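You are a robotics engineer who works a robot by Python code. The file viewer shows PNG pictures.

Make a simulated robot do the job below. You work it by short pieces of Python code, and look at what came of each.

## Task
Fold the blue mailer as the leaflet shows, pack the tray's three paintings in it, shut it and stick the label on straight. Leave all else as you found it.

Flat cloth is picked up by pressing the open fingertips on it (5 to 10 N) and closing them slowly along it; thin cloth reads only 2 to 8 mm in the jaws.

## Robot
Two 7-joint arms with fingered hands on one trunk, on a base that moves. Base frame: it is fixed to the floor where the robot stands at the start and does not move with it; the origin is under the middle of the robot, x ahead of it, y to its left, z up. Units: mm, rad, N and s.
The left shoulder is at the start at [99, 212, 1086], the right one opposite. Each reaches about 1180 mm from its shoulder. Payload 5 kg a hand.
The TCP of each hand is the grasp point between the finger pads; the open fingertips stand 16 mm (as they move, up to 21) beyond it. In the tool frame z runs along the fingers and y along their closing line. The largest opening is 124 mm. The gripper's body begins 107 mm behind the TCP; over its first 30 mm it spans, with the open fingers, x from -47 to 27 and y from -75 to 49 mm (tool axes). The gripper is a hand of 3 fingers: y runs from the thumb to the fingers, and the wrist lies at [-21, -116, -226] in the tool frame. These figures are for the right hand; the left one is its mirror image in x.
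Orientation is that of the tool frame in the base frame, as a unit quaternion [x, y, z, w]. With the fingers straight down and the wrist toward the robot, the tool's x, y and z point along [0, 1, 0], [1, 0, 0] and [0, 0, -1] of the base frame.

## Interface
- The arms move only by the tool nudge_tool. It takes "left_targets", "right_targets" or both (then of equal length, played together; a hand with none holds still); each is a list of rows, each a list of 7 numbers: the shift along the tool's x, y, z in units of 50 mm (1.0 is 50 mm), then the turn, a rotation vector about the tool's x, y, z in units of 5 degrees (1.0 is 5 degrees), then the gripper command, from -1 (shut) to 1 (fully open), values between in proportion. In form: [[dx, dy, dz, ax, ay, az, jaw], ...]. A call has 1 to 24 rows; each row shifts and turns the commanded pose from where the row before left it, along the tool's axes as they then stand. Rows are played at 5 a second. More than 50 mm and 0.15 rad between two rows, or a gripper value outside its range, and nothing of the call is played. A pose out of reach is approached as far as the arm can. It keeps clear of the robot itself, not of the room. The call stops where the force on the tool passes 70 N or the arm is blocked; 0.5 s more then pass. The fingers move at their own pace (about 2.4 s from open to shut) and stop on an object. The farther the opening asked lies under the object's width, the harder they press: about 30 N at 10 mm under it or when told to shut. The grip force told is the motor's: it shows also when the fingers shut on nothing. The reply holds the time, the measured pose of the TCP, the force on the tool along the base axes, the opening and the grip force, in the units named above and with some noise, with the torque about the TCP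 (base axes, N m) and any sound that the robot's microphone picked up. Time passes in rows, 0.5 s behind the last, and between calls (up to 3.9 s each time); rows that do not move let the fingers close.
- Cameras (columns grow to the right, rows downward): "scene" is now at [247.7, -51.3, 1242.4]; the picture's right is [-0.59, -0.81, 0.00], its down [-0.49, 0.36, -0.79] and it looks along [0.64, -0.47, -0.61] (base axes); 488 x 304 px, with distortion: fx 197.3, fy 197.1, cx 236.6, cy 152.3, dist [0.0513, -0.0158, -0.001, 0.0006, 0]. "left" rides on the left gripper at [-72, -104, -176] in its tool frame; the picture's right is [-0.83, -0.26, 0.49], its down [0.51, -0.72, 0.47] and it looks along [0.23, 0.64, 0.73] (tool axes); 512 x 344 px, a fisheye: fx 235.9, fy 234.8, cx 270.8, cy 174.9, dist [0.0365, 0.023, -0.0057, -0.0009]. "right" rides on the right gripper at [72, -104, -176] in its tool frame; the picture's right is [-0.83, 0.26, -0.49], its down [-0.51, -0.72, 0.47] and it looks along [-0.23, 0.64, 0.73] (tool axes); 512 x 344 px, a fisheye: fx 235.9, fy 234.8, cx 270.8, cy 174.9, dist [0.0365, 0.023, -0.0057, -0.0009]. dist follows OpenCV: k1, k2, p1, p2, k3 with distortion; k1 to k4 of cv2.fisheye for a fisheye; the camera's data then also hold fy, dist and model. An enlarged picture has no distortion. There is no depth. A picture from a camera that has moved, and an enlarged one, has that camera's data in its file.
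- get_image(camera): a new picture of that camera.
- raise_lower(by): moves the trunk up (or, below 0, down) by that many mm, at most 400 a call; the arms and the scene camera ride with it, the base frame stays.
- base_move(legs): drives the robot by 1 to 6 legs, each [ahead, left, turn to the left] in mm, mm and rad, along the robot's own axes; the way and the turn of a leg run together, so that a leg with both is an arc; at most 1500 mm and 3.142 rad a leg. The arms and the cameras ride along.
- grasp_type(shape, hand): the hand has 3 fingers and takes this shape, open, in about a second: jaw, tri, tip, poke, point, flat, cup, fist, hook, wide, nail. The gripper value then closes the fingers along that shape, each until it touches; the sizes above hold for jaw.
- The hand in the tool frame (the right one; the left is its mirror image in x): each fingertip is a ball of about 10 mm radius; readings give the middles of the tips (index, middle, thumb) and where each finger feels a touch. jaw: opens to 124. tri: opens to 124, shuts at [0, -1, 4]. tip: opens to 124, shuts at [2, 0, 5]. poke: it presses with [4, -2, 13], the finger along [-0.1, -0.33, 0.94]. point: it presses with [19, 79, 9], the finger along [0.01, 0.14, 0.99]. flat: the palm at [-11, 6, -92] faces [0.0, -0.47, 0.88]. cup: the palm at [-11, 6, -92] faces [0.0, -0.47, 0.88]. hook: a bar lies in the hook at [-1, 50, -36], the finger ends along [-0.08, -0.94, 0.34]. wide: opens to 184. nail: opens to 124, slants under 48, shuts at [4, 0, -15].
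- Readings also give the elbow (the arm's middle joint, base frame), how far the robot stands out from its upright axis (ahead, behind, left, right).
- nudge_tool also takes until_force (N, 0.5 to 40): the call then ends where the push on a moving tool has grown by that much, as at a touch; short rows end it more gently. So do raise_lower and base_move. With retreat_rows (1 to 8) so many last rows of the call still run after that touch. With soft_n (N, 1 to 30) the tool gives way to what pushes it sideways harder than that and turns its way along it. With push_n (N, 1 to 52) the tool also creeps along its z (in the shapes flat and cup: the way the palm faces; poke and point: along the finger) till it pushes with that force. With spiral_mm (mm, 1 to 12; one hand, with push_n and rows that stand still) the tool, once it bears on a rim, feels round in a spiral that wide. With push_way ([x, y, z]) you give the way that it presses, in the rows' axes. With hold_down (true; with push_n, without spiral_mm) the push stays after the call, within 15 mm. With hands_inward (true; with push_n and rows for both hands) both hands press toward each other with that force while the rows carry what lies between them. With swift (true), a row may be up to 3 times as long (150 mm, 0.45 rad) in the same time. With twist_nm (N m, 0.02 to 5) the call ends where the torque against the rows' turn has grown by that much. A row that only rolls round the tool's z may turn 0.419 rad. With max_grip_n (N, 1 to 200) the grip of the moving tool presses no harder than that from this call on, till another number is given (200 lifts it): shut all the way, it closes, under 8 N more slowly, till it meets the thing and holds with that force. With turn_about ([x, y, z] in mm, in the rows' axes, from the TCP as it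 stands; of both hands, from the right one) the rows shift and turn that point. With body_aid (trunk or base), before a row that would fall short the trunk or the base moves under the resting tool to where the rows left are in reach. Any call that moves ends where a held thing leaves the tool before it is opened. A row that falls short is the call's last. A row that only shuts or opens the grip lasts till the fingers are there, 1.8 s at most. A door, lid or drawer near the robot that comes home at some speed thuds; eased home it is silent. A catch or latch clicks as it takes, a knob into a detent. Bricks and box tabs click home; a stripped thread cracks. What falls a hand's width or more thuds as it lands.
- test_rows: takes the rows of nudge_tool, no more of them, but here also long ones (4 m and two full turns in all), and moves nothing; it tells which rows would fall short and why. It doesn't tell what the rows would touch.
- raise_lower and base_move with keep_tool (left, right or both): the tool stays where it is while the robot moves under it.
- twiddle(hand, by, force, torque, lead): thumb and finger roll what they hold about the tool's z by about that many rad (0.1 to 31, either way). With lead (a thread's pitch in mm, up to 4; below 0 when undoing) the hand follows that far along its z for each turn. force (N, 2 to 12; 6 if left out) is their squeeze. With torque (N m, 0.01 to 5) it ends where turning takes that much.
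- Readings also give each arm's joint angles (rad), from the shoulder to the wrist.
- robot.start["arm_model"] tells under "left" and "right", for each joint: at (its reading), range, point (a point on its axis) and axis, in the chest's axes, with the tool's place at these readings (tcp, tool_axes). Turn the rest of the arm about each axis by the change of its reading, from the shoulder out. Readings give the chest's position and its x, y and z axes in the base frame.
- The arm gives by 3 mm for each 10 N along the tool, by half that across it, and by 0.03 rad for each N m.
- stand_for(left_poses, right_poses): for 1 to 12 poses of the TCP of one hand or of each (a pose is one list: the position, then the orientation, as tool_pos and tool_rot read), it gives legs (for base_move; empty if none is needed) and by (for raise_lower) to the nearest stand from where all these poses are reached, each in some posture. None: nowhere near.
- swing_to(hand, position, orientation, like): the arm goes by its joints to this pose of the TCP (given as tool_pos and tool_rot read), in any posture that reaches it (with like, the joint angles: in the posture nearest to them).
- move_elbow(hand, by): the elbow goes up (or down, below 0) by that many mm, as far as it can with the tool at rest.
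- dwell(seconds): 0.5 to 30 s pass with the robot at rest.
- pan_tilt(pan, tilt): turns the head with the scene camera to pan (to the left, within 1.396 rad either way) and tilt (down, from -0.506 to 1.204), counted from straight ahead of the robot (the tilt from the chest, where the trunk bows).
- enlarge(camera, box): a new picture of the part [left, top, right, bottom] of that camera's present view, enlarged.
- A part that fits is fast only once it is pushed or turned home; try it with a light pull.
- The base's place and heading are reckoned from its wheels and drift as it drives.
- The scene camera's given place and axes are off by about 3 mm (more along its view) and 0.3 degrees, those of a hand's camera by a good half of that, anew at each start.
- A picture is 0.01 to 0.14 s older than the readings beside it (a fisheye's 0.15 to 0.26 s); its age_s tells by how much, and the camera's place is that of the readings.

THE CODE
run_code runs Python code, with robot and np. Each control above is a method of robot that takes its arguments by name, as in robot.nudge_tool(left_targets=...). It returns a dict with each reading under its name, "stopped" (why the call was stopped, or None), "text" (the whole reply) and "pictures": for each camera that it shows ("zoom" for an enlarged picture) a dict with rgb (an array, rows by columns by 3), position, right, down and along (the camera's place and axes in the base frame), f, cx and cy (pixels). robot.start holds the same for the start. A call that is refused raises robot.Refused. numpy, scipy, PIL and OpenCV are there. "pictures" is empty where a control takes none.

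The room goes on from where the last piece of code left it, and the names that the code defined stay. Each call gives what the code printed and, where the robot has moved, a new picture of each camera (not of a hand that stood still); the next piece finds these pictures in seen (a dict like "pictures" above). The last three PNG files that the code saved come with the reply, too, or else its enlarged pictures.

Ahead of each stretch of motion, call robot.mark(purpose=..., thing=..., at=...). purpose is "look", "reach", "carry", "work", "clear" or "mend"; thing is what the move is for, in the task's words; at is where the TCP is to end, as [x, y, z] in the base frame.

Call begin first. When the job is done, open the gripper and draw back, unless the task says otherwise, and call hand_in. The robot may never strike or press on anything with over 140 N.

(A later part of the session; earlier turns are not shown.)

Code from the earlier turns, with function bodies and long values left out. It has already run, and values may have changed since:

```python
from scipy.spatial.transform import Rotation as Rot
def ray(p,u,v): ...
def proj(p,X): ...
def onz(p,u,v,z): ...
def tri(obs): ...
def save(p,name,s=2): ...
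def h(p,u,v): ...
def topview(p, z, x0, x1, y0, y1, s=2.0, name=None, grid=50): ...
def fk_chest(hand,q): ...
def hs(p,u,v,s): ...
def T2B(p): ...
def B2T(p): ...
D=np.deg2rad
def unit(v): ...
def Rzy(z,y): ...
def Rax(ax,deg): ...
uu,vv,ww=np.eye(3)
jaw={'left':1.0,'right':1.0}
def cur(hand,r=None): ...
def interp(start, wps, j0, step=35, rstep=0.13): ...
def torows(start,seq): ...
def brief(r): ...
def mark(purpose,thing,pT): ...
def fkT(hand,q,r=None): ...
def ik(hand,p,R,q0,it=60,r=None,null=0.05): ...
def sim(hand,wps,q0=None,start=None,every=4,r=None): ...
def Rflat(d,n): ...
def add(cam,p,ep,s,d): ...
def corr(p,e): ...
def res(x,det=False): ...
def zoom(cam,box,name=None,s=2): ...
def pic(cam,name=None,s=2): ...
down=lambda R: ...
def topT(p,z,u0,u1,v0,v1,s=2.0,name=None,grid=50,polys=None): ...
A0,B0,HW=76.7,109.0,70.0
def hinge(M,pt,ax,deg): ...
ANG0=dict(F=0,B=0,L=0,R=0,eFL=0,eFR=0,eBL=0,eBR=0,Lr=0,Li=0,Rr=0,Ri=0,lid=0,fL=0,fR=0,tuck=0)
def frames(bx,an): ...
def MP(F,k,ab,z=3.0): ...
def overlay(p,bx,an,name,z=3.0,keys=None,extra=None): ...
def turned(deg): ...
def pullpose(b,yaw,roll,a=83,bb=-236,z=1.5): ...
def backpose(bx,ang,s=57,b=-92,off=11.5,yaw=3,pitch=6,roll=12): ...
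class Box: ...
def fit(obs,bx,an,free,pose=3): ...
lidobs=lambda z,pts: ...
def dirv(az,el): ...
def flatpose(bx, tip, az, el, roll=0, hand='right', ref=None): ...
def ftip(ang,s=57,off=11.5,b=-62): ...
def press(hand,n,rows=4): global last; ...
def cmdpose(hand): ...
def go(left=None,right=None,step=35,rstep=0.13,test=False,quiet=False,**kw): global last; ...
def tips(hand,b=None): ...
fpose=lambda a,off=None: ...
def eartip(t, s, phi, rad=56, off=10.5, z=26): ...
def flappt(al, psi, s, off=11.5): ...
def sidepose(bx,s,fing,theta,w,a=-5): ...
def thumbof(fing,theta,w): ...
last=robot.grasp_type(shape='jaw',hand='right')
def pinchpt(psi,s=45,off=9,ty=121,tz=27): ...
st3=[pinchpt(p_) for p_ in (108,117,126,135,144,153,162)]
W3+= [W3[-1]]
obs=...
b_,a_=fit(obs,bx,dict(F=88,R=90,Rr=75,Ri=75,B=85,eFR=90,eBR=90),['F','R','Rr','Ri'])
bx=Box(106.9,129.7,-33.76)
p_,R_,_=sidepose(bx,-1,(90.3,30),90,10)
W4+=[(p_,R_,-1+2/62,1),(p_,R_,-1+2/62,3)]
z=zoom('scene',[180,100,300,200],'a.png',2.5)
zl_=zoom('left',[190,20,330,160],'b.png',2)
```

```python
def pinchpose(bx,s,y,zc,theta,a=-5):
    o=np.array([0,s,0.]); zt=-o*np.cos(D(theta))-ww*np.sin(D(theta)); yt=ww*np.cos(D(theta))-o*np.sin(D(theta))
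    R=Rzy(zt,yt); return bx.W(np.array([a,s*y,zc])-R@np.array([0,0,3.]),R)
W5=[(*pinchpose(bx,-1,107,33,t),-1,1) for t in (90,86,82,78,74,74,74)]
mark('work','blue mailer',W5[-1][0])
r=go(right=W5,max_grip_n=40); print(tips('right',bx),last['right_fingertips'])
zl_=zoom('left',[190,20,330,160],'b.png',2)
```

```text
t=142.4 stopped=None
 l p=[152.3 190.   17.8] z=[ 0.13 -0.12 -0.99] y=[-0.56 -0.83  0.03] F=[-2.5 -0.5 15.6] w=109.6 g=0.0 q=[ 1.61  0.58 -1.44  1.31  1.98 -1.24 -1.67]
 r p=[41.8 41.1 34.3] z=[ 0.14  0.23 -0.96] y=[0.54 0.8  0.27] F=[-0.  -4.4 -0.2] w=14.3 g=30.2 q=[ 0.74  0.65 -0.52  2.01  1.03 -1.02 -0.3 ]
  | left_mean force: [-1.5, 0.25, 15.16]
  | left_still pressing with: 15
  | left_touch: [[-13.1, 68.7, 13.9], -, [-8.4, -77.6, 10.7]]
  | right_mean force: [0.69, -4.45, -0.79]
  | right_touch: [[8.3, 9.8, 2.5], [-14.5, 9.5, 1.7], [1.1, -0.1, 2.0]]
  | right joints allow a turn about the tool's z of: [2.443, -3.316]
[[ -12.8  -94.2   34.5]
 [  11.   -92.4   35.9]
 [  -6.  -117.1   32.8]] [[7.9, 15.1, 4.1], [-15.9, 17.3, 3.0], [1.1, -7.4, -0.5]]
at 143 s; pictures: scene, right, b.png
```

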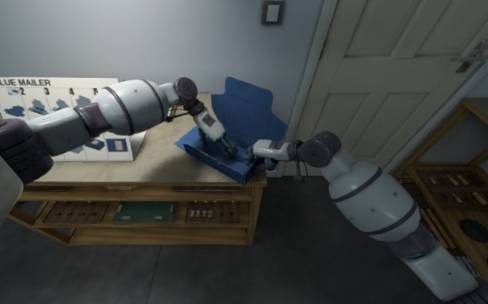

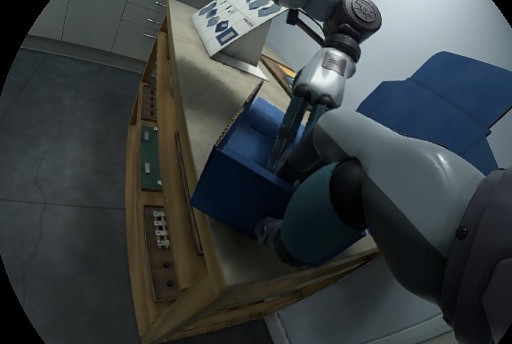

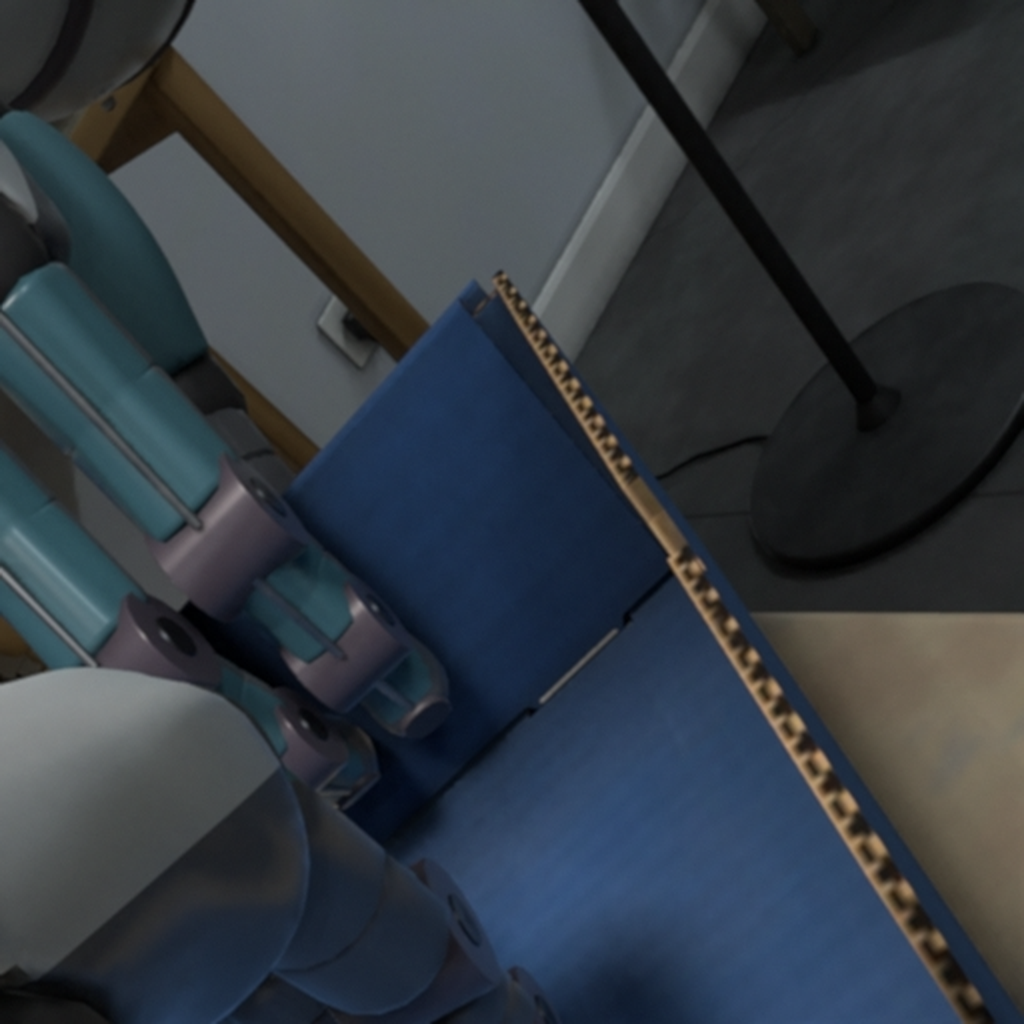

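```python
print(last['text'])
zl_=zoom('left',[245,85,300,140],'b.png',2)
z=zoom('scene',[215,135,285,185],'a.png',2.5)
```

```text
time: 142.4
left_tool_pos: [741.2, -440.1, 837.6]
left_tool_rot: [0.963, -0.257, 0.079, 0.035]
left_ft_force: [-2.5, -0.7, 15.6]
left_mean force: [-1.5, 0.25, 15.16]
left_still pressing with: 15
left_wrist_torque: [-0.09, 0.24, -0.27]
left_grip_width: 109.6
left_grip_force: 0.0
left_shape: jaw
left_fingertips: [[-8.9, 61.2, 6.0], [14.7, 72.1, 4.8], [-2.4, -69.7, 1.4]]
left_touch: [[-13.1, 68.7, 13.9], -, [-8.4, -77.6, 10.7]]
left_joint angles: [1.609, 0.585, -1.44, 1.309, 1.983, -1.239, -1.672]
left_elbow: [419.9, -91.2, 1137.4]
right_tool_pos: [642.1, -596.9, 854.1]
right_tool_rot: [0.253, 0.958, 0.132, 0.031]
right_ft_force: [0.3, -4.4, -0.2]
right_mean force: [0.69, -4.45, -0.79]
right_wrist_torque: [-0.07, 0.03, 0.02]
right_grip_width: 14.3
right_grip_force: 30.2
right_shape: jaw
right_fingertips: [[7.9, 15.1, 4.1], [-15.9, 17.3, 3.0], [1.1, -7.4, -0.5]]
right_touch: [[8.3, 9.8, 2.5], [-14.5, 9.5, 1.7], [1.1, -0.1, 2.0]]
right_joint angles: [0.74, 0.651, -0.517, 2.011, 1.031, -1.018, -0.304]
right_elbow: [256.5, -1037.2, 923.1]
right joints allow a turn about the tool's z of: [2.443, -3.316]
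trunk travel left (down, up): [-472.0, 92.0]
robot x, y, heading: [7.5, -569.6, 0.078]
stands out: [865.0, 260.0, 532.0, 582.0]
chest position: [43.8, -565.9, 1289.2]
chest axes: [[0.9163, 0.0708, -0.3941], [-0.0768, 0.997, 0.0005], [0.393, 0.0298, 0.9191]]
head pan, tilt: [0.002, 0.852]
at 146 s; pictures: b.png, a.png
```

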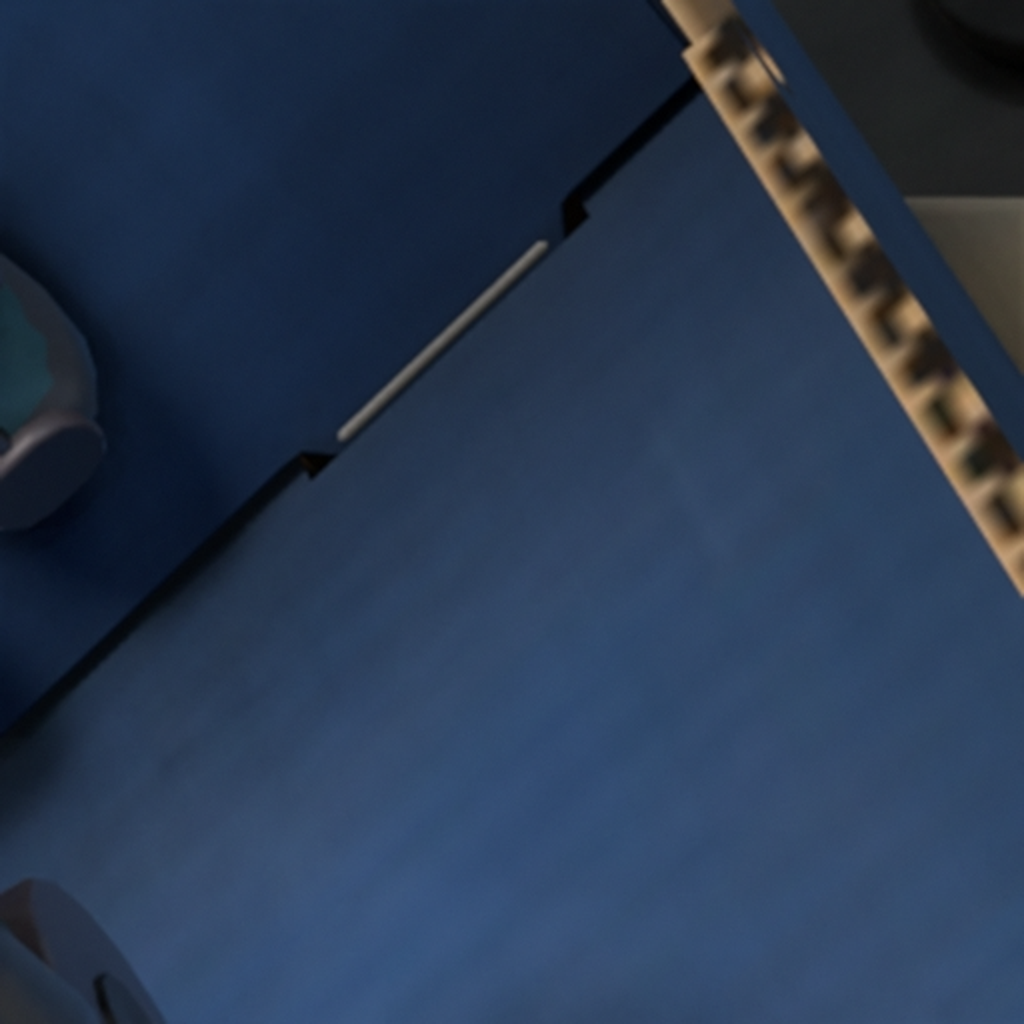

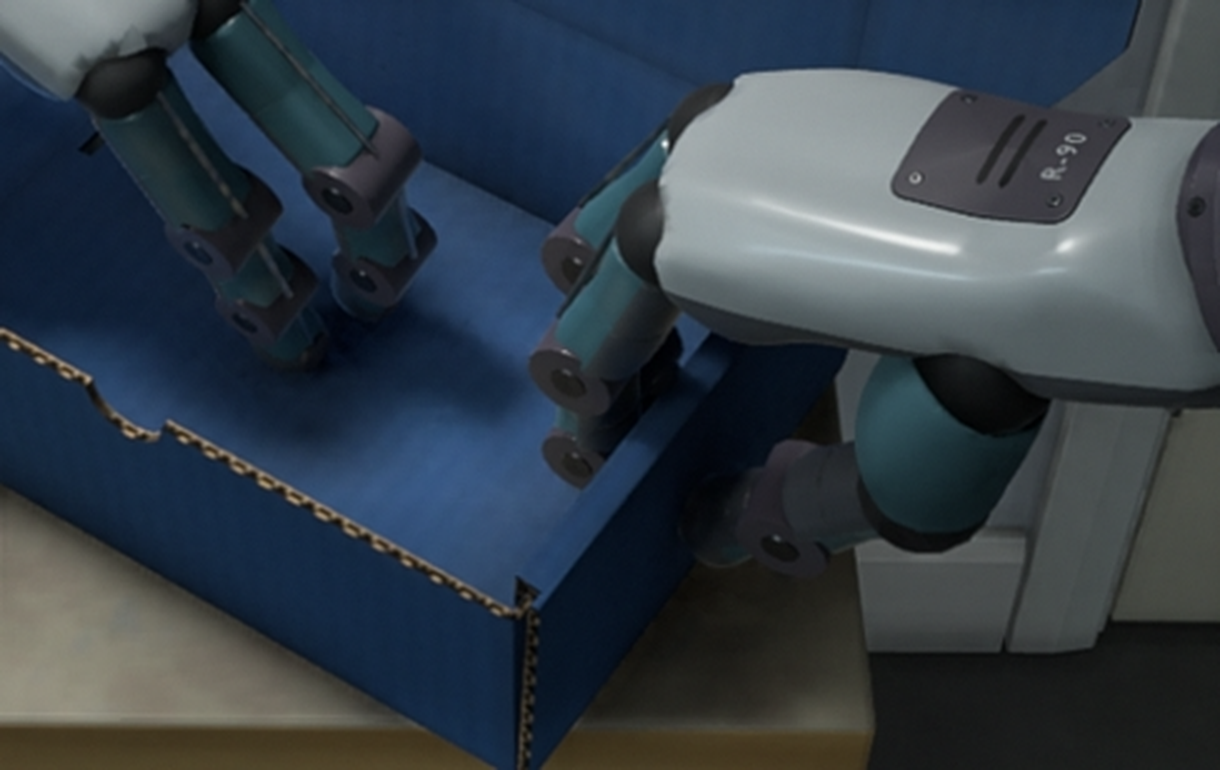

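```python
W6=[(*pinchpose(bx,-1,105.5,32.5,t),-1,1) for t in (78,82,86,90,94,97,97)]
mark('work','blue mailer',W6[-1][0])
r=go(right=W6); print(tips('right',bx),last['right_fingertips'])
zl_=zoom('left',[245,85,300,140],'b.png',2)
```

```text
t=148.0 stopped=None
 l p=[154.2 191.5  17. ] z=[ 0.13 -0.11 -0.99] y=[-0.56 -0.83  0.02] F=[ 0.2  3.4 13.4] w=108.2 g=0.1 q=[ 1.61  0.59 -1.44  1.31  1.98 -1.24 -1.67]
 r p=[45.  46.3 36.6] z=[-0.06 -0.1  -0.99] y=[ 0.55  0.83 -0.12] F=[-3.  -4.1 -0.5] w=12.9 g=29.5 q=[ 0.98  0.57 -0.69  1.94  0.92 -1.44 -0.13]
  | left_still pressing with: 15
  | left_touch: [[-13.1, 69.5, 14.0], -, [-6.8, -76.7, 12.2]]
  | right_touch: [[8.4, 7.6, 5.0], [-16.3, 6.6, 4.3], [1.5, -3.2, -0.8]]
  | right joints allow a turn about the tool's z of: [1.396, -3.142]
[[ -13.   -90.5   30.8]
 [  10.3  -90.    30.7]
 [  -5.3 -114.2   36.7]] [[7.8, 13.9, 4.1], [-15.5, 14.3, 4.2], [0.3, -10.3, 1.2]]
at 149 s; pictures: scene, right, b.png
```

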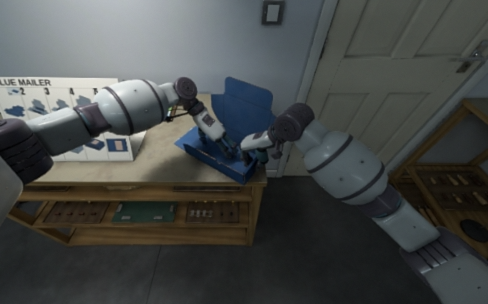

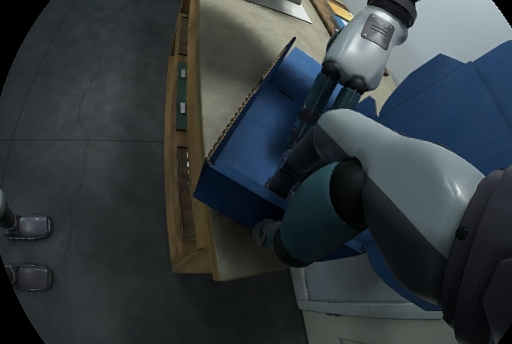

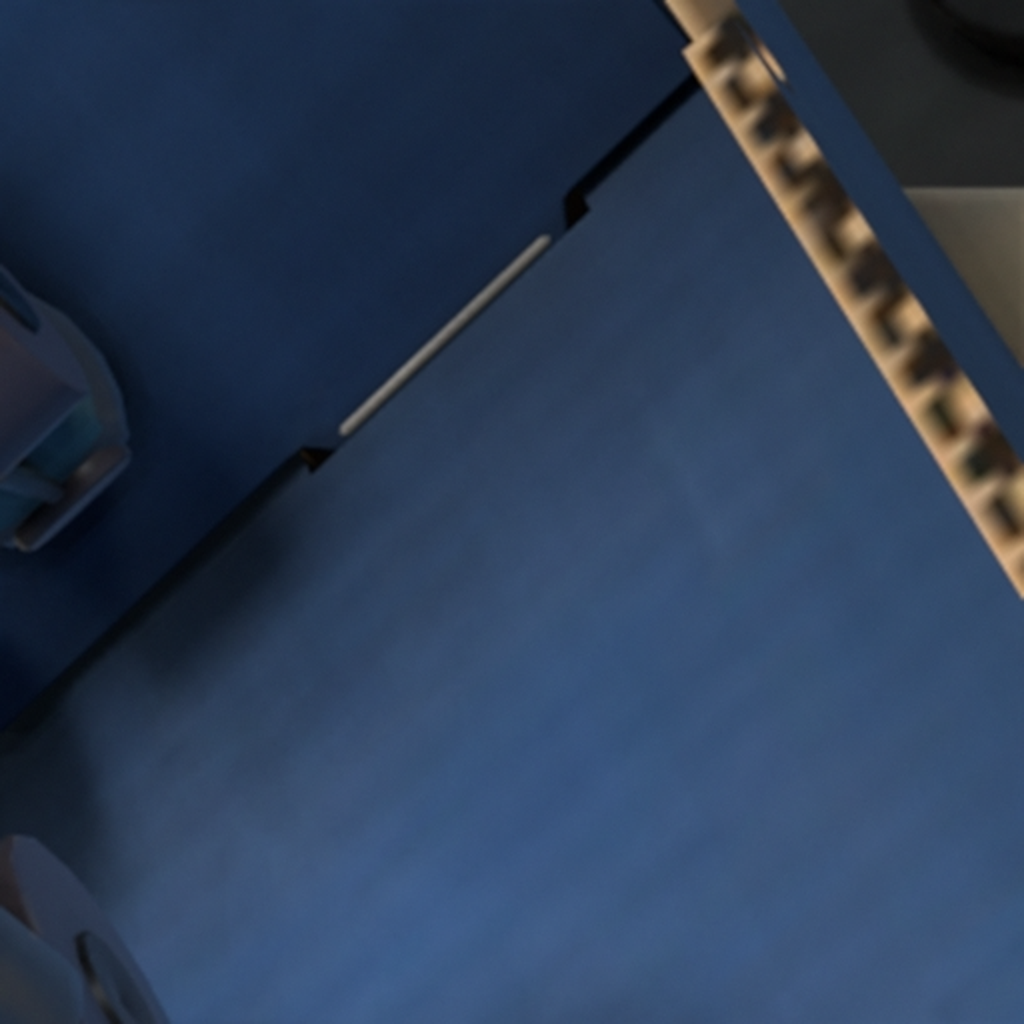

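```python
bL=Box(100,150,40)
pr,Rr=cur('right'); gp=bx.inv(pr); 
gR=bx.R.T@pinchpose(bx,-1,105,32.5,88)[1]
wr=[]
for t in np.linspace(0,1,14)[1:]:
    s=t*t*(3-2*t)*0.4+t*0.6
    b=Box(*(bx.c+(bL.c-bx.c)*s)[:2],bx.deg+(bL.deg-bx.deg)*s); wr.append((*b.W(gp+[0,0,0.5],gR),-1,1))
go(right=wr,test=True); _=sim('right',wr)
pl,Rl=cur('left')
Pready=flatpose(bL,(-150,215,60),-68,-15,55,hand='left')
wl1=[(pl+[0,0,45],None,1,2),(pl+bx.R@np.array([-35,40,110]),None,1,2),(np.array([-20,350,150.]),Rot.from_matrix(Rl)*Rot.from_rotvec(Rot.from_matrix(Rl.T@Pready[1]).as_rotvec()*0.35),1)]
wl1[2]=(wl1[2][0],wl1[2][1].as_matrix(),1)
print(Pready[0],np.degrees(np.linalg.norm(Rot.from_matrix(Rl.T@Pready[1]).as_rotvec())))
go(left=wl1+[Pready],test=True); _=sim('left',wl1+[Pready])
print(gp)
```

```text
14 rows: every row is in reach
3 [66. 38. 37.] q [ 1.    0.63 -0.68  1.85  1.19 -1.27 -0.47] err 0.0 0.00 elbow [-286. -359.  147.] wrist [ 45. -86. 258.]
7 [110.  37.  37.] q [ 1.22  0.58 -0.83  1.55  1.51 -1.4  -1.01] err 0.0 0.00 elbow [-215. -332.  193.] wrist [145. -83. 258.]
11 [150.  56.  37.] q [ 1.46  0.46 -1.1   1.22  1.75 -1.54 -1.47] err 0.0 0.00 elbow [-140. -278.  258.] wrist [233. -38. 258.]
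13 [163.  67.  37.] q [ 1.56  0.41 -1.24  1.1   1.84 -1.58 -1.64] err 0.0 0.00 elbow [-114. -252.  290.] wrist [259. -14. 258.]
[-282.208  205.64    54.493] 126.6838461310287
22 rows: left hand would fall short: row 21, 22 (row 21: joint 4 at its end (1 is at the shoulder); short by 5.0 mm and 0.017 rad; the last pose is in reach with the trunk moved by 50.0 mm; with body_aid the robot looks for a place from which the rows are in reach)
3 [147. 244. 127.] q [ 1.66  0.69 -1.3   1.42  1.98 -1.39 -1.58] err 0.0 0.00 elbow [-161.  609.  349.] wrist [201. 354. 350.]
7 [ 36. 315. 142.] q [ 1.42  1.   -1.09  1.73  2.1  -1.24 -1.18] err 0.0 0.00 elbow [-284.  715.  325.] wrist [ 88. 475. 333.]
11 [-72. 321. 131.] q [ 1.04  1.25 -0.89  2.03  2.18 -0.88 -0.82] err 0.0 0.00 elbow [-413.  775.  334.] wrist [-52. 522. 286.]
15 [-177.  263.   93.] q [ 0.75  1.42 -0.96  2.33  2.   -0.27 -0.33] err 0.0 0.00 elbow [-482.  798.  375.] wrist [-215.  481.  219.]
19 [-282.  206.   54.] q [-0.27  1.1  -0.27  2.51  0.36 -0.35  1.31] err 29.2 0.04 elbow [-648.  751.  265.] wrist [-379.  417.  156.]
[  -5.11  -103.786   36.6  ]
at 151 s; pictures: scene
```

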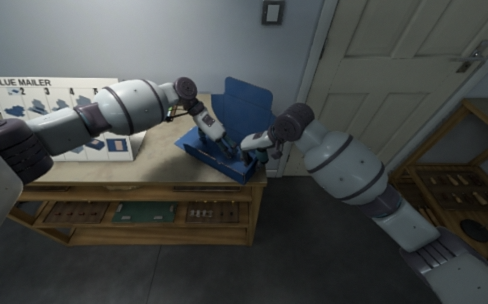

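```python
Pready=flatpose(bL,(-100,215,95),-80,-15,55,hand='left')
Rm=(Rot.from_matrix(Rl)*Rot.from_rotvec(Rot.from_matrix(Rl.T@Pready[1]).as_rotvec()*0.35)).as_matrix()
wl1=[(pl+[0,0,45],None,1,2),(pl+bx.R@np.array([-35,40,110]),None,1,2),(np.array([-20,350,150.]),Rm,1,5),(*Pready,1,12)]
wr1=[(pr,Rr,-1,6)]+wr
go(left=wl1,right=wr1,test=True)
t=robot.test_rows(left_targets=torows(cmdpose('left'),interp(cmdpose('left'),wl1,1)))['text']
if t.startswith('every'):
    mark('carry','blue mailer',wr[-1][0])
    r=go(left=wl1,right=wr1)
    z=zoom('scene',[150,80,300,200],'a.png',2.5)
```

```text
21 rows: every row is in reach
t=158.4 stopped=None
 l p=[-247.4  264.1   85.1] z=[-0.21 -0.77 -0.61] y=[ 0.96 -0.29  0.03] F=[ 0.9 -0.4  0.6] w=117.4 g=0.1 q=[ 1.13  1.56 -1.57  2.46  2.35  0.   -0.4 ]
 r p=[163.4  67.4  35.4] z=[-0.03  0.03 -1.  ] y=[-0.64  0.77  0.05] F=[-0.8  1.1  0. ] w=12.0 g=29.9 q=[ 1.38  0.31 -0.84  1.1   1.52 -1.78 -1.61]
  | right_touch: [[8.8, 10.4, 5.4], [-14.3, 8.1, 4.1], [1.0, 0.6, 0.1]]
  | left joints allow a turn about the tool's z of: [0.0, 0.0]
  | right joints allow a turn about the tool's z of: [3.142, -1.571]
  | heard: click, click, click, click
at 159 s; pictures: scene, right, left, a.png
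```

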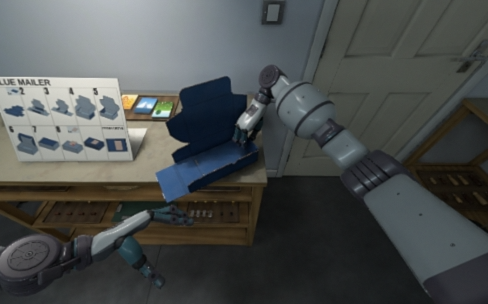

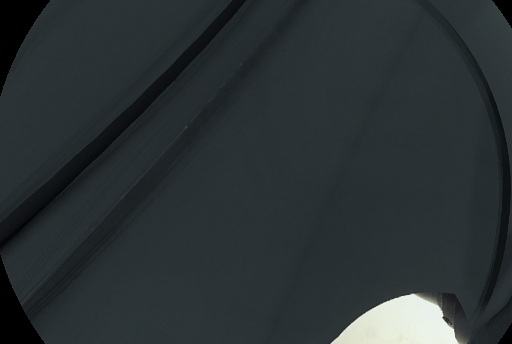

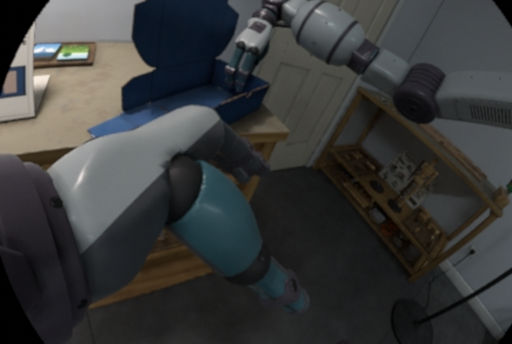

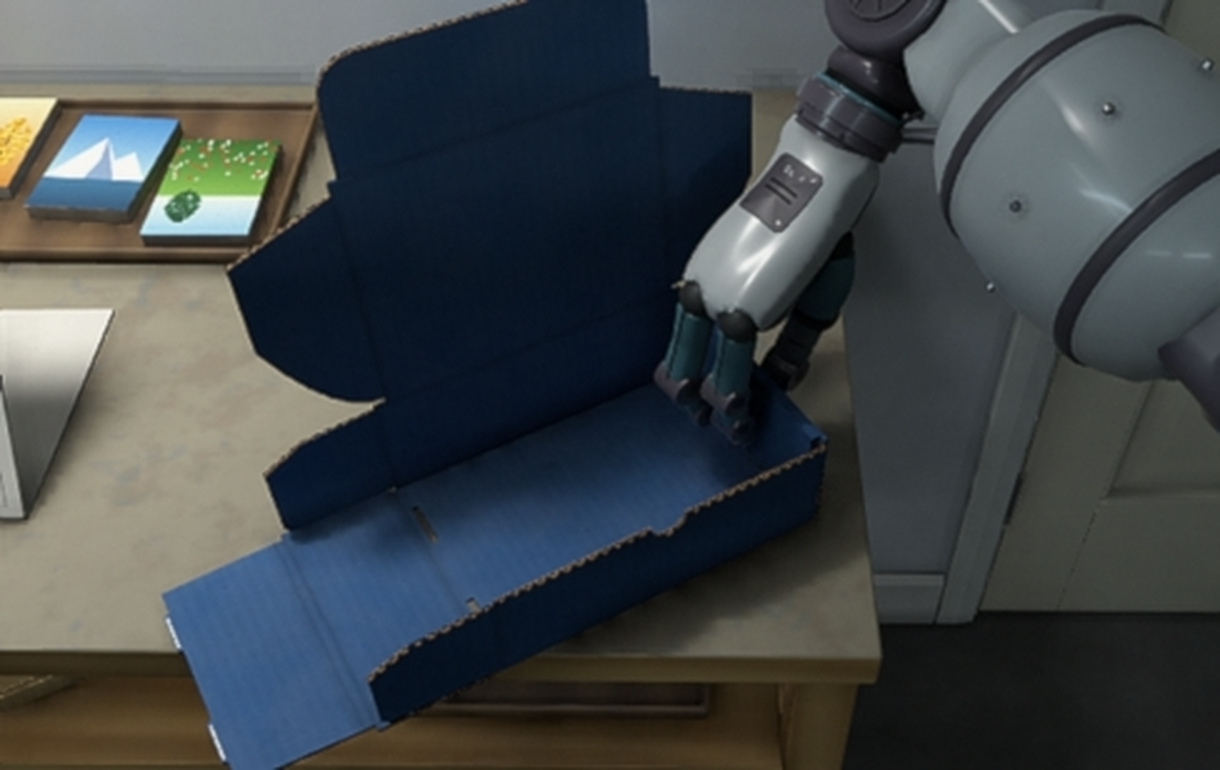

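```python
zl_=zoom('left',[170,20,290,140],'b.png',2)
z2=zoom('scene',[215,130,275,180],'c.png',2.5)
HZ=3.0
def frames(bx,an):
    a=dict(ANG0); a.update(an); zc=HZ
    M=np.eye(4); M[:3,:3]=bx.R; M[:3,3]=bx.c; F={'base':M}
    F['F']=hinge(M,(-A0,0,zc),vv,a['F']); F['B']=hinge(M,(A0,0,zc),-vv,a['B'])
    F['lid']=hinge(F['B'],(147,0,zc),-vv,a['lid']); F['tuck']=hinge(F['lid'],(295,0,zc),-vv,a['tuck'])
    for s,n in ((1,'L'),(-1,'R')):
        F[n]=hinge(M,(0,s*B0,zc),s*uu,a[n]); F[n+'r']=hinge(F[n],(0,s*179,zc),s*uu,a[n+'r']); F[n+'i']=hinge(F[n+'r'],(0,s*185,zc),s*uu,a[n+'i'])
        F['eF'+n]=hinge(F['F'],(0,s*105.5,zc),s*uu,a['eF'+n]); F['eB'+n]=hinge(F['B'],(0,s*105.5,zc),s*uu,a['eB'+n])
        F['f'+n]=hinge(F['lid'],(0,s*96.5,zc),s*uu,a['f'+n])
    return F
obs=[(z,(163,594),'Li',(71,255)),(z,(425,523),'base',(40.6,101.8)),(z,(381,728),'L',(-77,179)),(z,(283,533),'L',(77,179)),(z,(369,682),'eFL',(-130,177),1.5),(z,(483,609),'F',(-146.6,105.5),1.5),(z,(826,447),'F',(-146.6,-105.5),1.5),(z,(650,532),'F',(-146.6,11),1.5),(z,(686,515),'F',(-146.6,-11),1.5)]+lidobs(z,[(752,95),(227,270),None,(264,476),None,None,(329,184),(659,78)])
for HZ in (0,1.5,3.0): bt,at=fit(obs,bL,dict(F=87,B=86,R=90,Rr=90,Ri=90,eFR=90,eBR=90),['F','B','lid'],pose=3); bt,at=fit(obs,bL,dict(F=87,B=86,R=90,Rr=90,Ri=90,eFR=90,eBR=90),['F','B','lid'],pose=6)
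overlay(z,bt,at,'a.png')
```

```text
box 108.7 162.9 30.65 [] {'F': 85.7, 'B': 83.4, 'lid': 0.8} res [-1. -1.  1.  1. -3. -0.  1.  1. -3. -2.  8. -5. -0.  4. -0. -0. -2.  1. -2. -1. -0. -1.  2.  0.  1.  2. -3.  3.]
box 107.4 162.4 30.66 [ 2.3 -0.3 -0.8] {'F': 87.1, 'B': 83.5, 'lid': 0.7} res [-1. -1.  1.  1. -2.  2.  1.  0. -3. -1.  8. -4.  0.  3. -1. -0. -2.  1.  0. -3. -1.  0.  1.  0.  0.  2. -1.  1.]
box 108.5 163.2 30.69 [] {'F': 86.2, 'B': 86.1, 'lid': -1.8} res [-1. -1.  0.  2. -3.  0.  1.  2. -3. -2.  8. -5.  1.  4. -0. -0. -1.  1. -1. -1. -1. -1.  1. -0.  1.  2. -2.  2.]
box 108.4 163.0 30.67 [ 0.8 -0.3 -0.9] {'F': 87.6, 'B': 86.2, 'lid': -2.4} res [-1. -1.  0.  1. -2.  1.  1.  1. -3. -1.  8. -4. -0.  3. -1. -0. -2.  1.  0. -3. -1.  0.  1. -0.  0.  2. -1.  1.]
box 108.4 163.5 30.71 [] {'F': 86.7, 'B': 89.3, 'lid': -5.2} res [-2. -0. -0.  2. -4.  0.  0.  2. -3. -1.  8. -5.  1.  3.  0. -1. -1.  0. -0. -2. -1. -1.  1.  0.  1.  1. -1.  2.]
box 109.4 163.5 30.67 [-0.7 -0.3 -1. ] {'F': 88.1, 'B': 89.0, 'lid': -5.7} res [-1. -1. -0.  1. -2.  1.  1.  1. -3. -1.  8. -4. -0.  3. -1. -0. -2.  1.  0. -3. -1.  0.  1. -0.  0.  2. -1.  1.]
at 162 s; pictures: b.png, c.png, a.png
```

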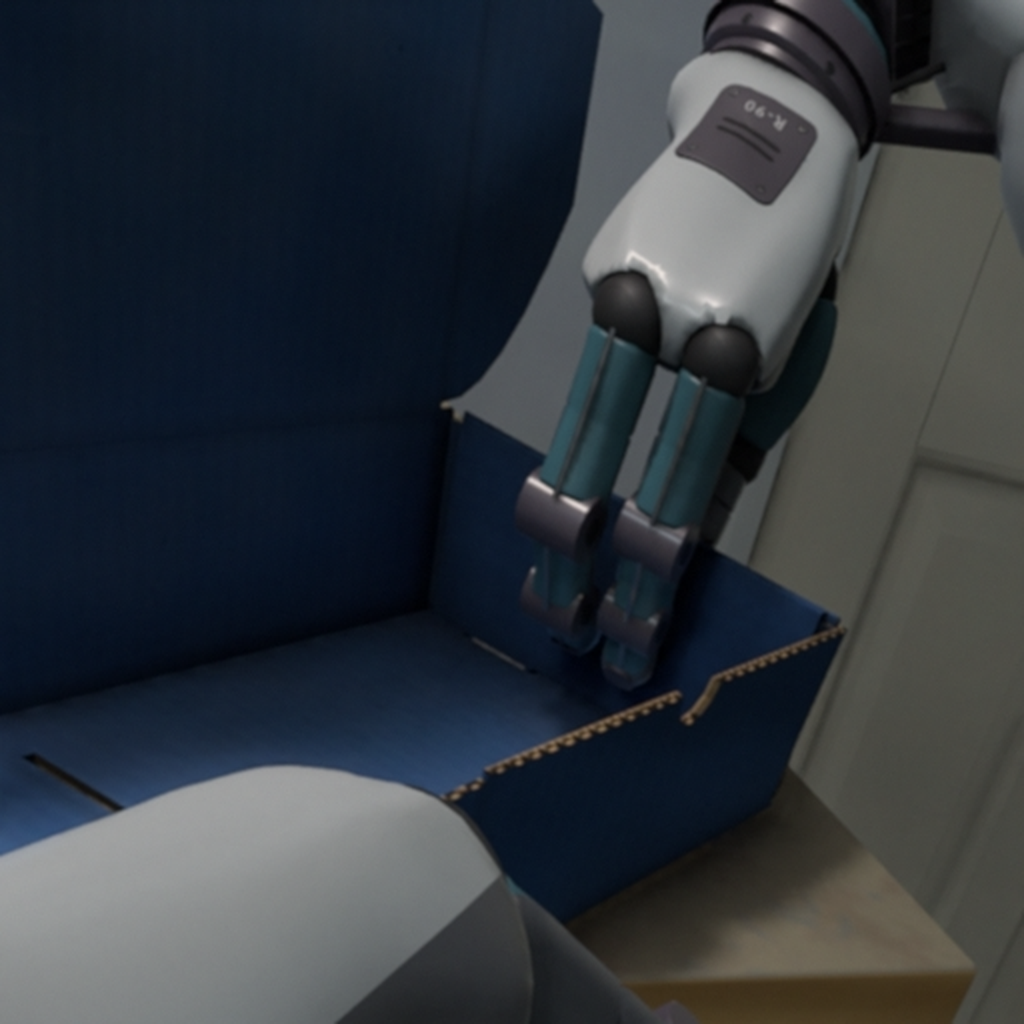

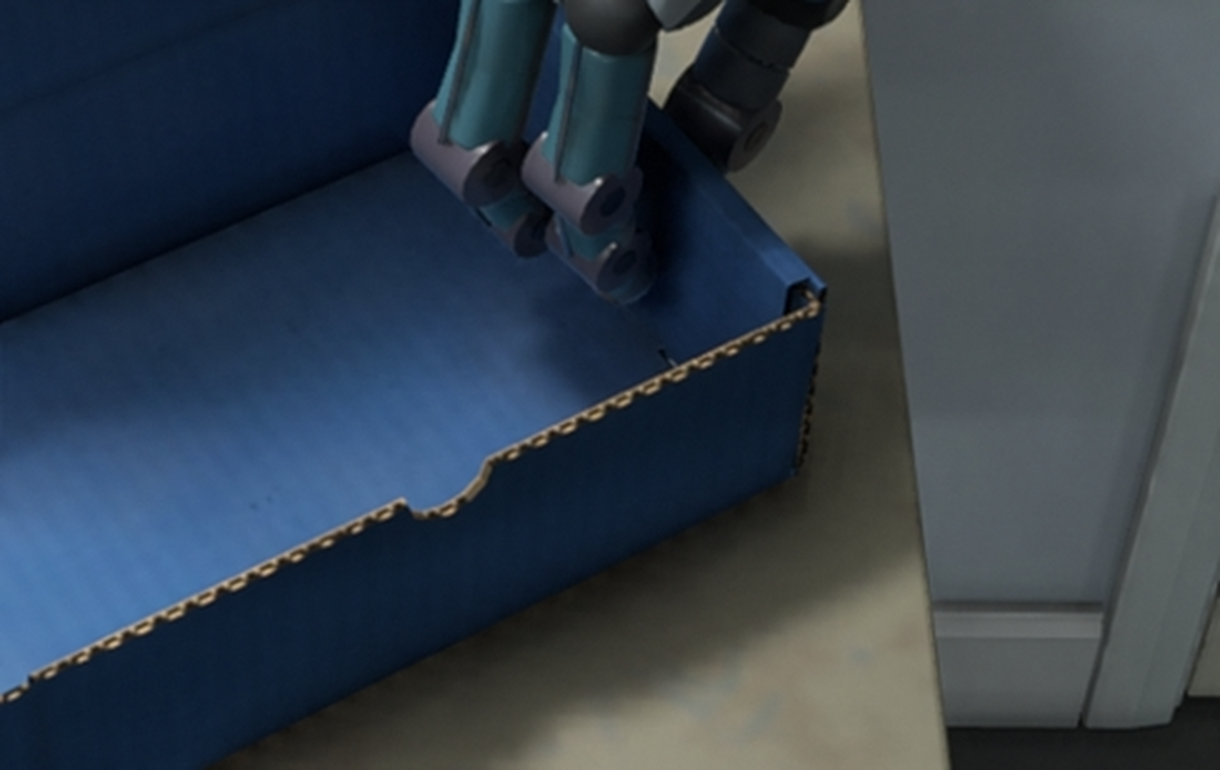

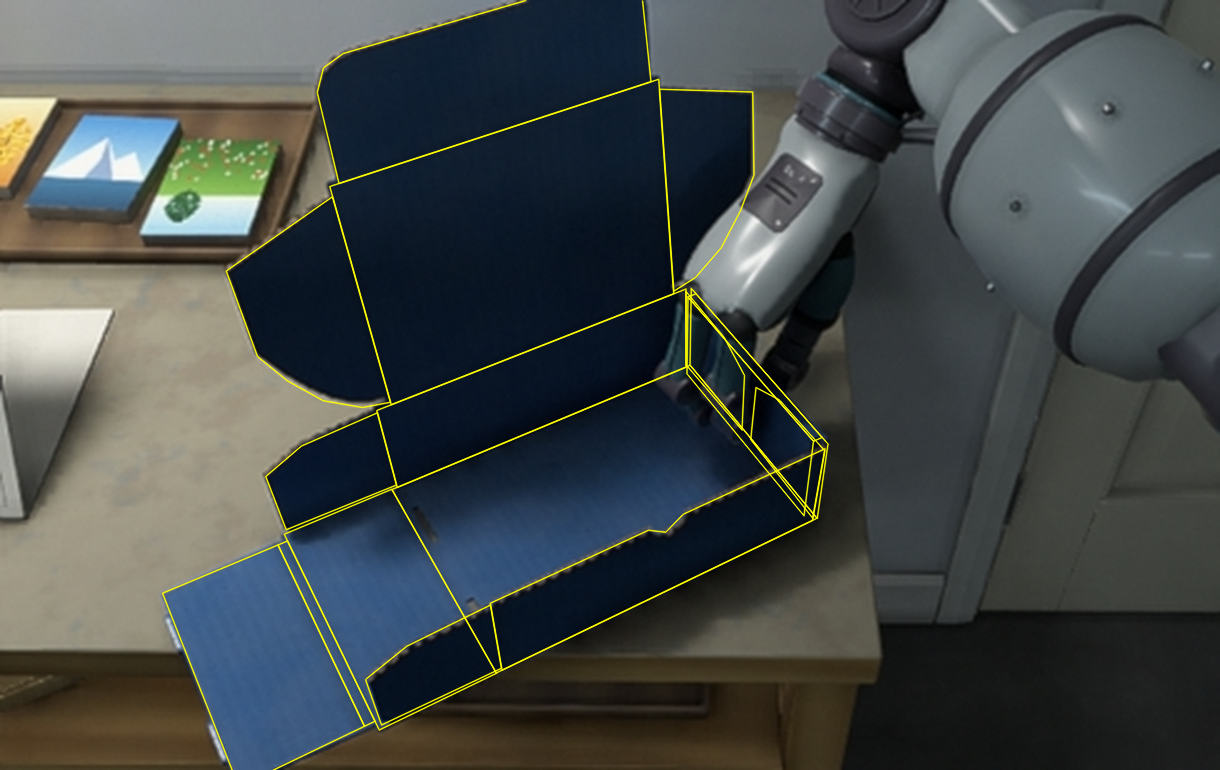

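```python
HZ=1.5
bx=Box(108.5,163.2,30.7)
pr,Rr=cur('right')
mark('carry','blue mailer',pr+[-20,0,0])
r=go(right=[(pr+[-20,0,0],Rr,-1,3)],quiet=True)
z=zoom('scene',[150,80,300,200],'a.png',2.5)
brief(r)
```

```text
t=163.6 stopped=None
 l p=[-245.8  265.5   85.2] z=[-0.21 -0.77 -0.61] y=[ 0.96 -0.29  0.03] F=[0.4 0.5 0.1] w=117.4 g=0.0 q=[ 1.13  1.56 -1.57  2.46  2.35 -0.   -0.4 ]
 r p=[142.3  67.6  37.9] z=[-0.03  0.03 -1.  ] y=[-0.64  0.77  0.04] F=[-0.1  0.  -0.3] w=12.4 g=30.1 q=[ 1.34  0.34 -0.83  1.2   1.53 -1.78 -1.56]
  | right_touch: [[9.2, 11.1, 5.4], [-15.1, 8.3, 3.7], [0.2, 1.0, -0.2]]
  | right joints allow a turn about the tool's z of: [3.665, -1.571]
at 164 s; pictures: scene, right, a.png
```

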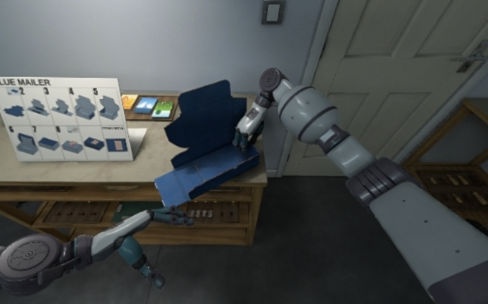

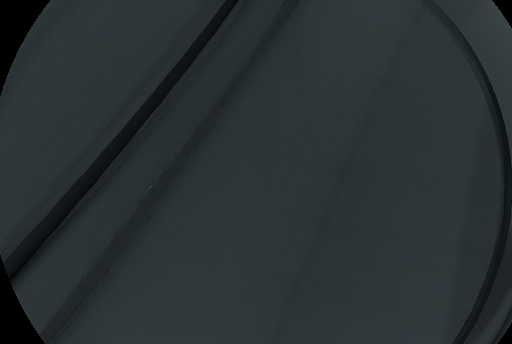

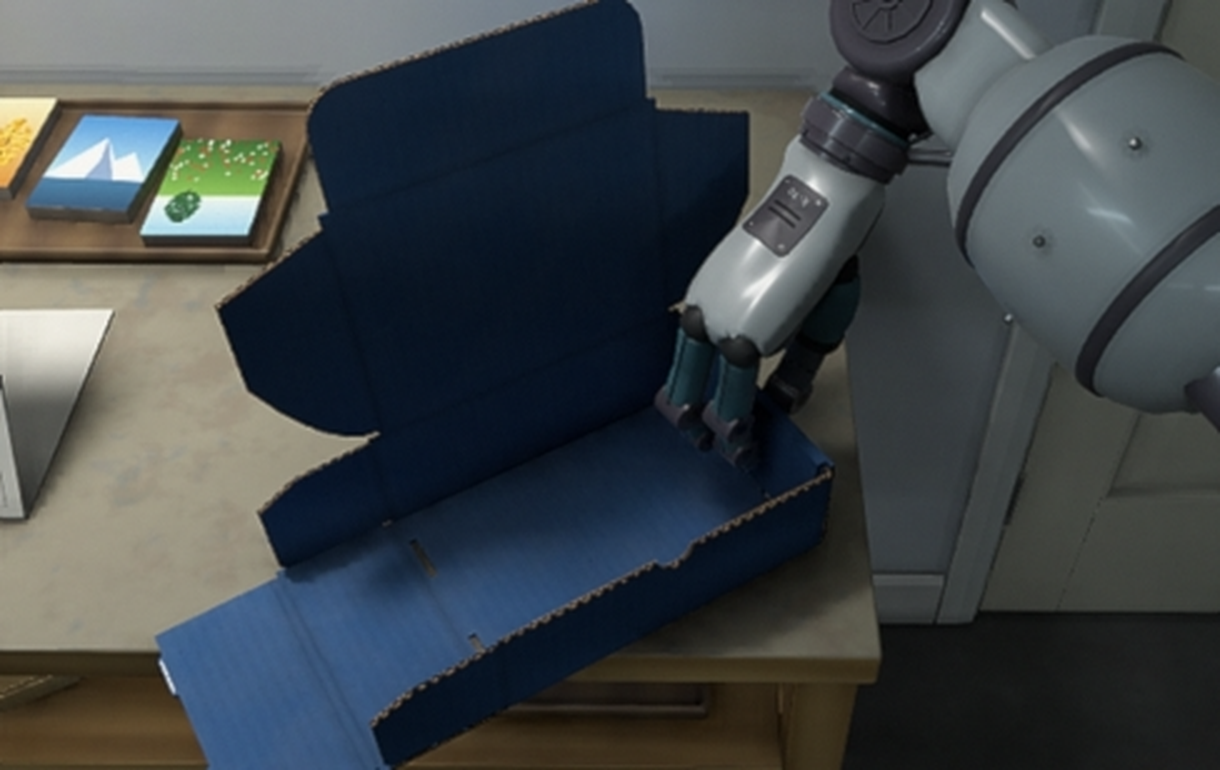

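```python
an=dict(F=86,B=86,lid=-1.8,R=90,Rr=90,Ri=90,eFR=90,eBR=90)
obs=[(z,(155,636),'Li',(71,255)),(z,(423,558),'base',(40.6,101.8)),(z,(277,572),'L',(77,179)),(z,(371,723),'eFL',(-130,177),1.5),(z,(833,473),'F',(-146.6,-105.5),1.5),(z,(656,564),'F',(-146.6,11),1.5),(z,(693,544),'F',(-146.6,-11),1.5)]+lidobs(z,[(749,115),(217,306),None,(258,514),None,None,(320,218),(654,100)])
bx,an=fit(obs,bx,an,['F','B'])
pr,Rr=cur('right'); print(bx.inv(pr))
RhR=Rax(uu,0.5)@Rax(vv,-8)@Rzy(-ww,vv)
tR=np.array([[9,61,4.5],[-16,61,5],[0,-60,3]]); print((RhR@tR.T).T)
wr=[(pr,Rr,-1+24/62,2),bx.W((0,-92,34),Rax(uu,2)@RhR,-1+60/62,4),bx.W((2,-73,24),Rax(uu,-1.5)@RhR,-1+100/62,4),bx.W((2,-73,19),Rax(uu,-1.5)@RhR,-1+100/62,2)]
print((Rax(uu,-1.5)@RhR@tR.T).T)
mark('reach','blue mailer',wr[-1][0])
r=go(right=wr)
r=press('right',13,5); print(tips('right',bx))
last=robot.grasp_type(shape='flat',hand='left'); jaw['left']=1; print(last['left_fingertips'])
z=zoom('scene',[150,80,300,200],'a.png',2.5)
zl_=zoom('left',[170,20,290,140],'b.png',2)
```

```text
box 86.2 161.3 32.38 [] {'F': 86.4, 'B': 86.2} res [-0. -0.  0. -0.  1. -0. -0.  1. -1.  1.  0. -1. -2.  1. -2. -2.  0.  0.  1. -1.  2.  0. -1.  2.]
[  -2.849 -109.071   37.9  ]
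[[ -8.286  61.047  -5.176]
 [ 16.54   61.021  -2.192]
 [  0.418 -59.972  -3.494]]
[[ -8.286  60.891  -6.772]
 [ 16.54   60.943  -3.789]
 [  0.418 -60.043  -1.923]]
t=168.2 stopped=None
 l p=[-246.   265.3   84.9] z=[-0.21 -0.77 -0.61] y=[ 0.96 -0.29  0.03] F=[ 0.1  0.3 -0.1] w=117.4 g=0.0 q=[ 1.07  1.56 -1.51  2.46  2.38 -0.   -0.43]
 r p=[127.3 100.3  19.5] z=[ 0.13  0.06 -0.99] y=[-0.54  0.84 -0.02] F=[ 0.6 -1.6  2. ] w=99.4 g=0.0 q=[ 1.25  0.39 -0.82  1.41  1.44 -1.58 -1.45]
  | right_touch: [[13.9, 71.3, 13.8], -, -]
  | right joints allow a turn about the tool's z of: [3.665, -1.92]
  | heard: click, click, click, click
t=169.9 stopped=None
 l p=[-245.8  265.4   86.7] z=[-0.21 -0.77 -0.61] y=[ 0.96 -0.29  0.04] F=[-0.5  0.8  0.7] w=117.4 g=0.0 q=[ 1.07  1.56 -1.51  2.46  2.38 -0.   -0.43]
 r p=[124.4 103.   18.7] z=[ 0.11  0.08 -0.99] y=[-0.54  0.84  0.01] F=[-2.6  3.1 14.8] w=100.3 g=0.0 q=[ 1.24  0.38 -0.81  1.39  1.45 -1.58 -1.46]
  | left_mean force: [0.09, -0.03, -0.07]
  | right_mean force: [-2.27, 2.49, 10.75]
  | right_still pressing with: 13
  | right_touch: [[12.5, 68.3, 14.0], -, -]
  | right joints allow a turn about the tool's z of: [3.665, -1.92]
[[  -6.2   -7.2   12.9]
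 [  16.8   -9.4   16.4]
 [   2.3 -131.3   15. ]]
[[-15.2, 112.2, -22.1], [14.9, 126.9, -19.7], [-58.3, 65.0, -56.7]]
at 171 s; pictures: scene, right, left, a.png, b.png
```

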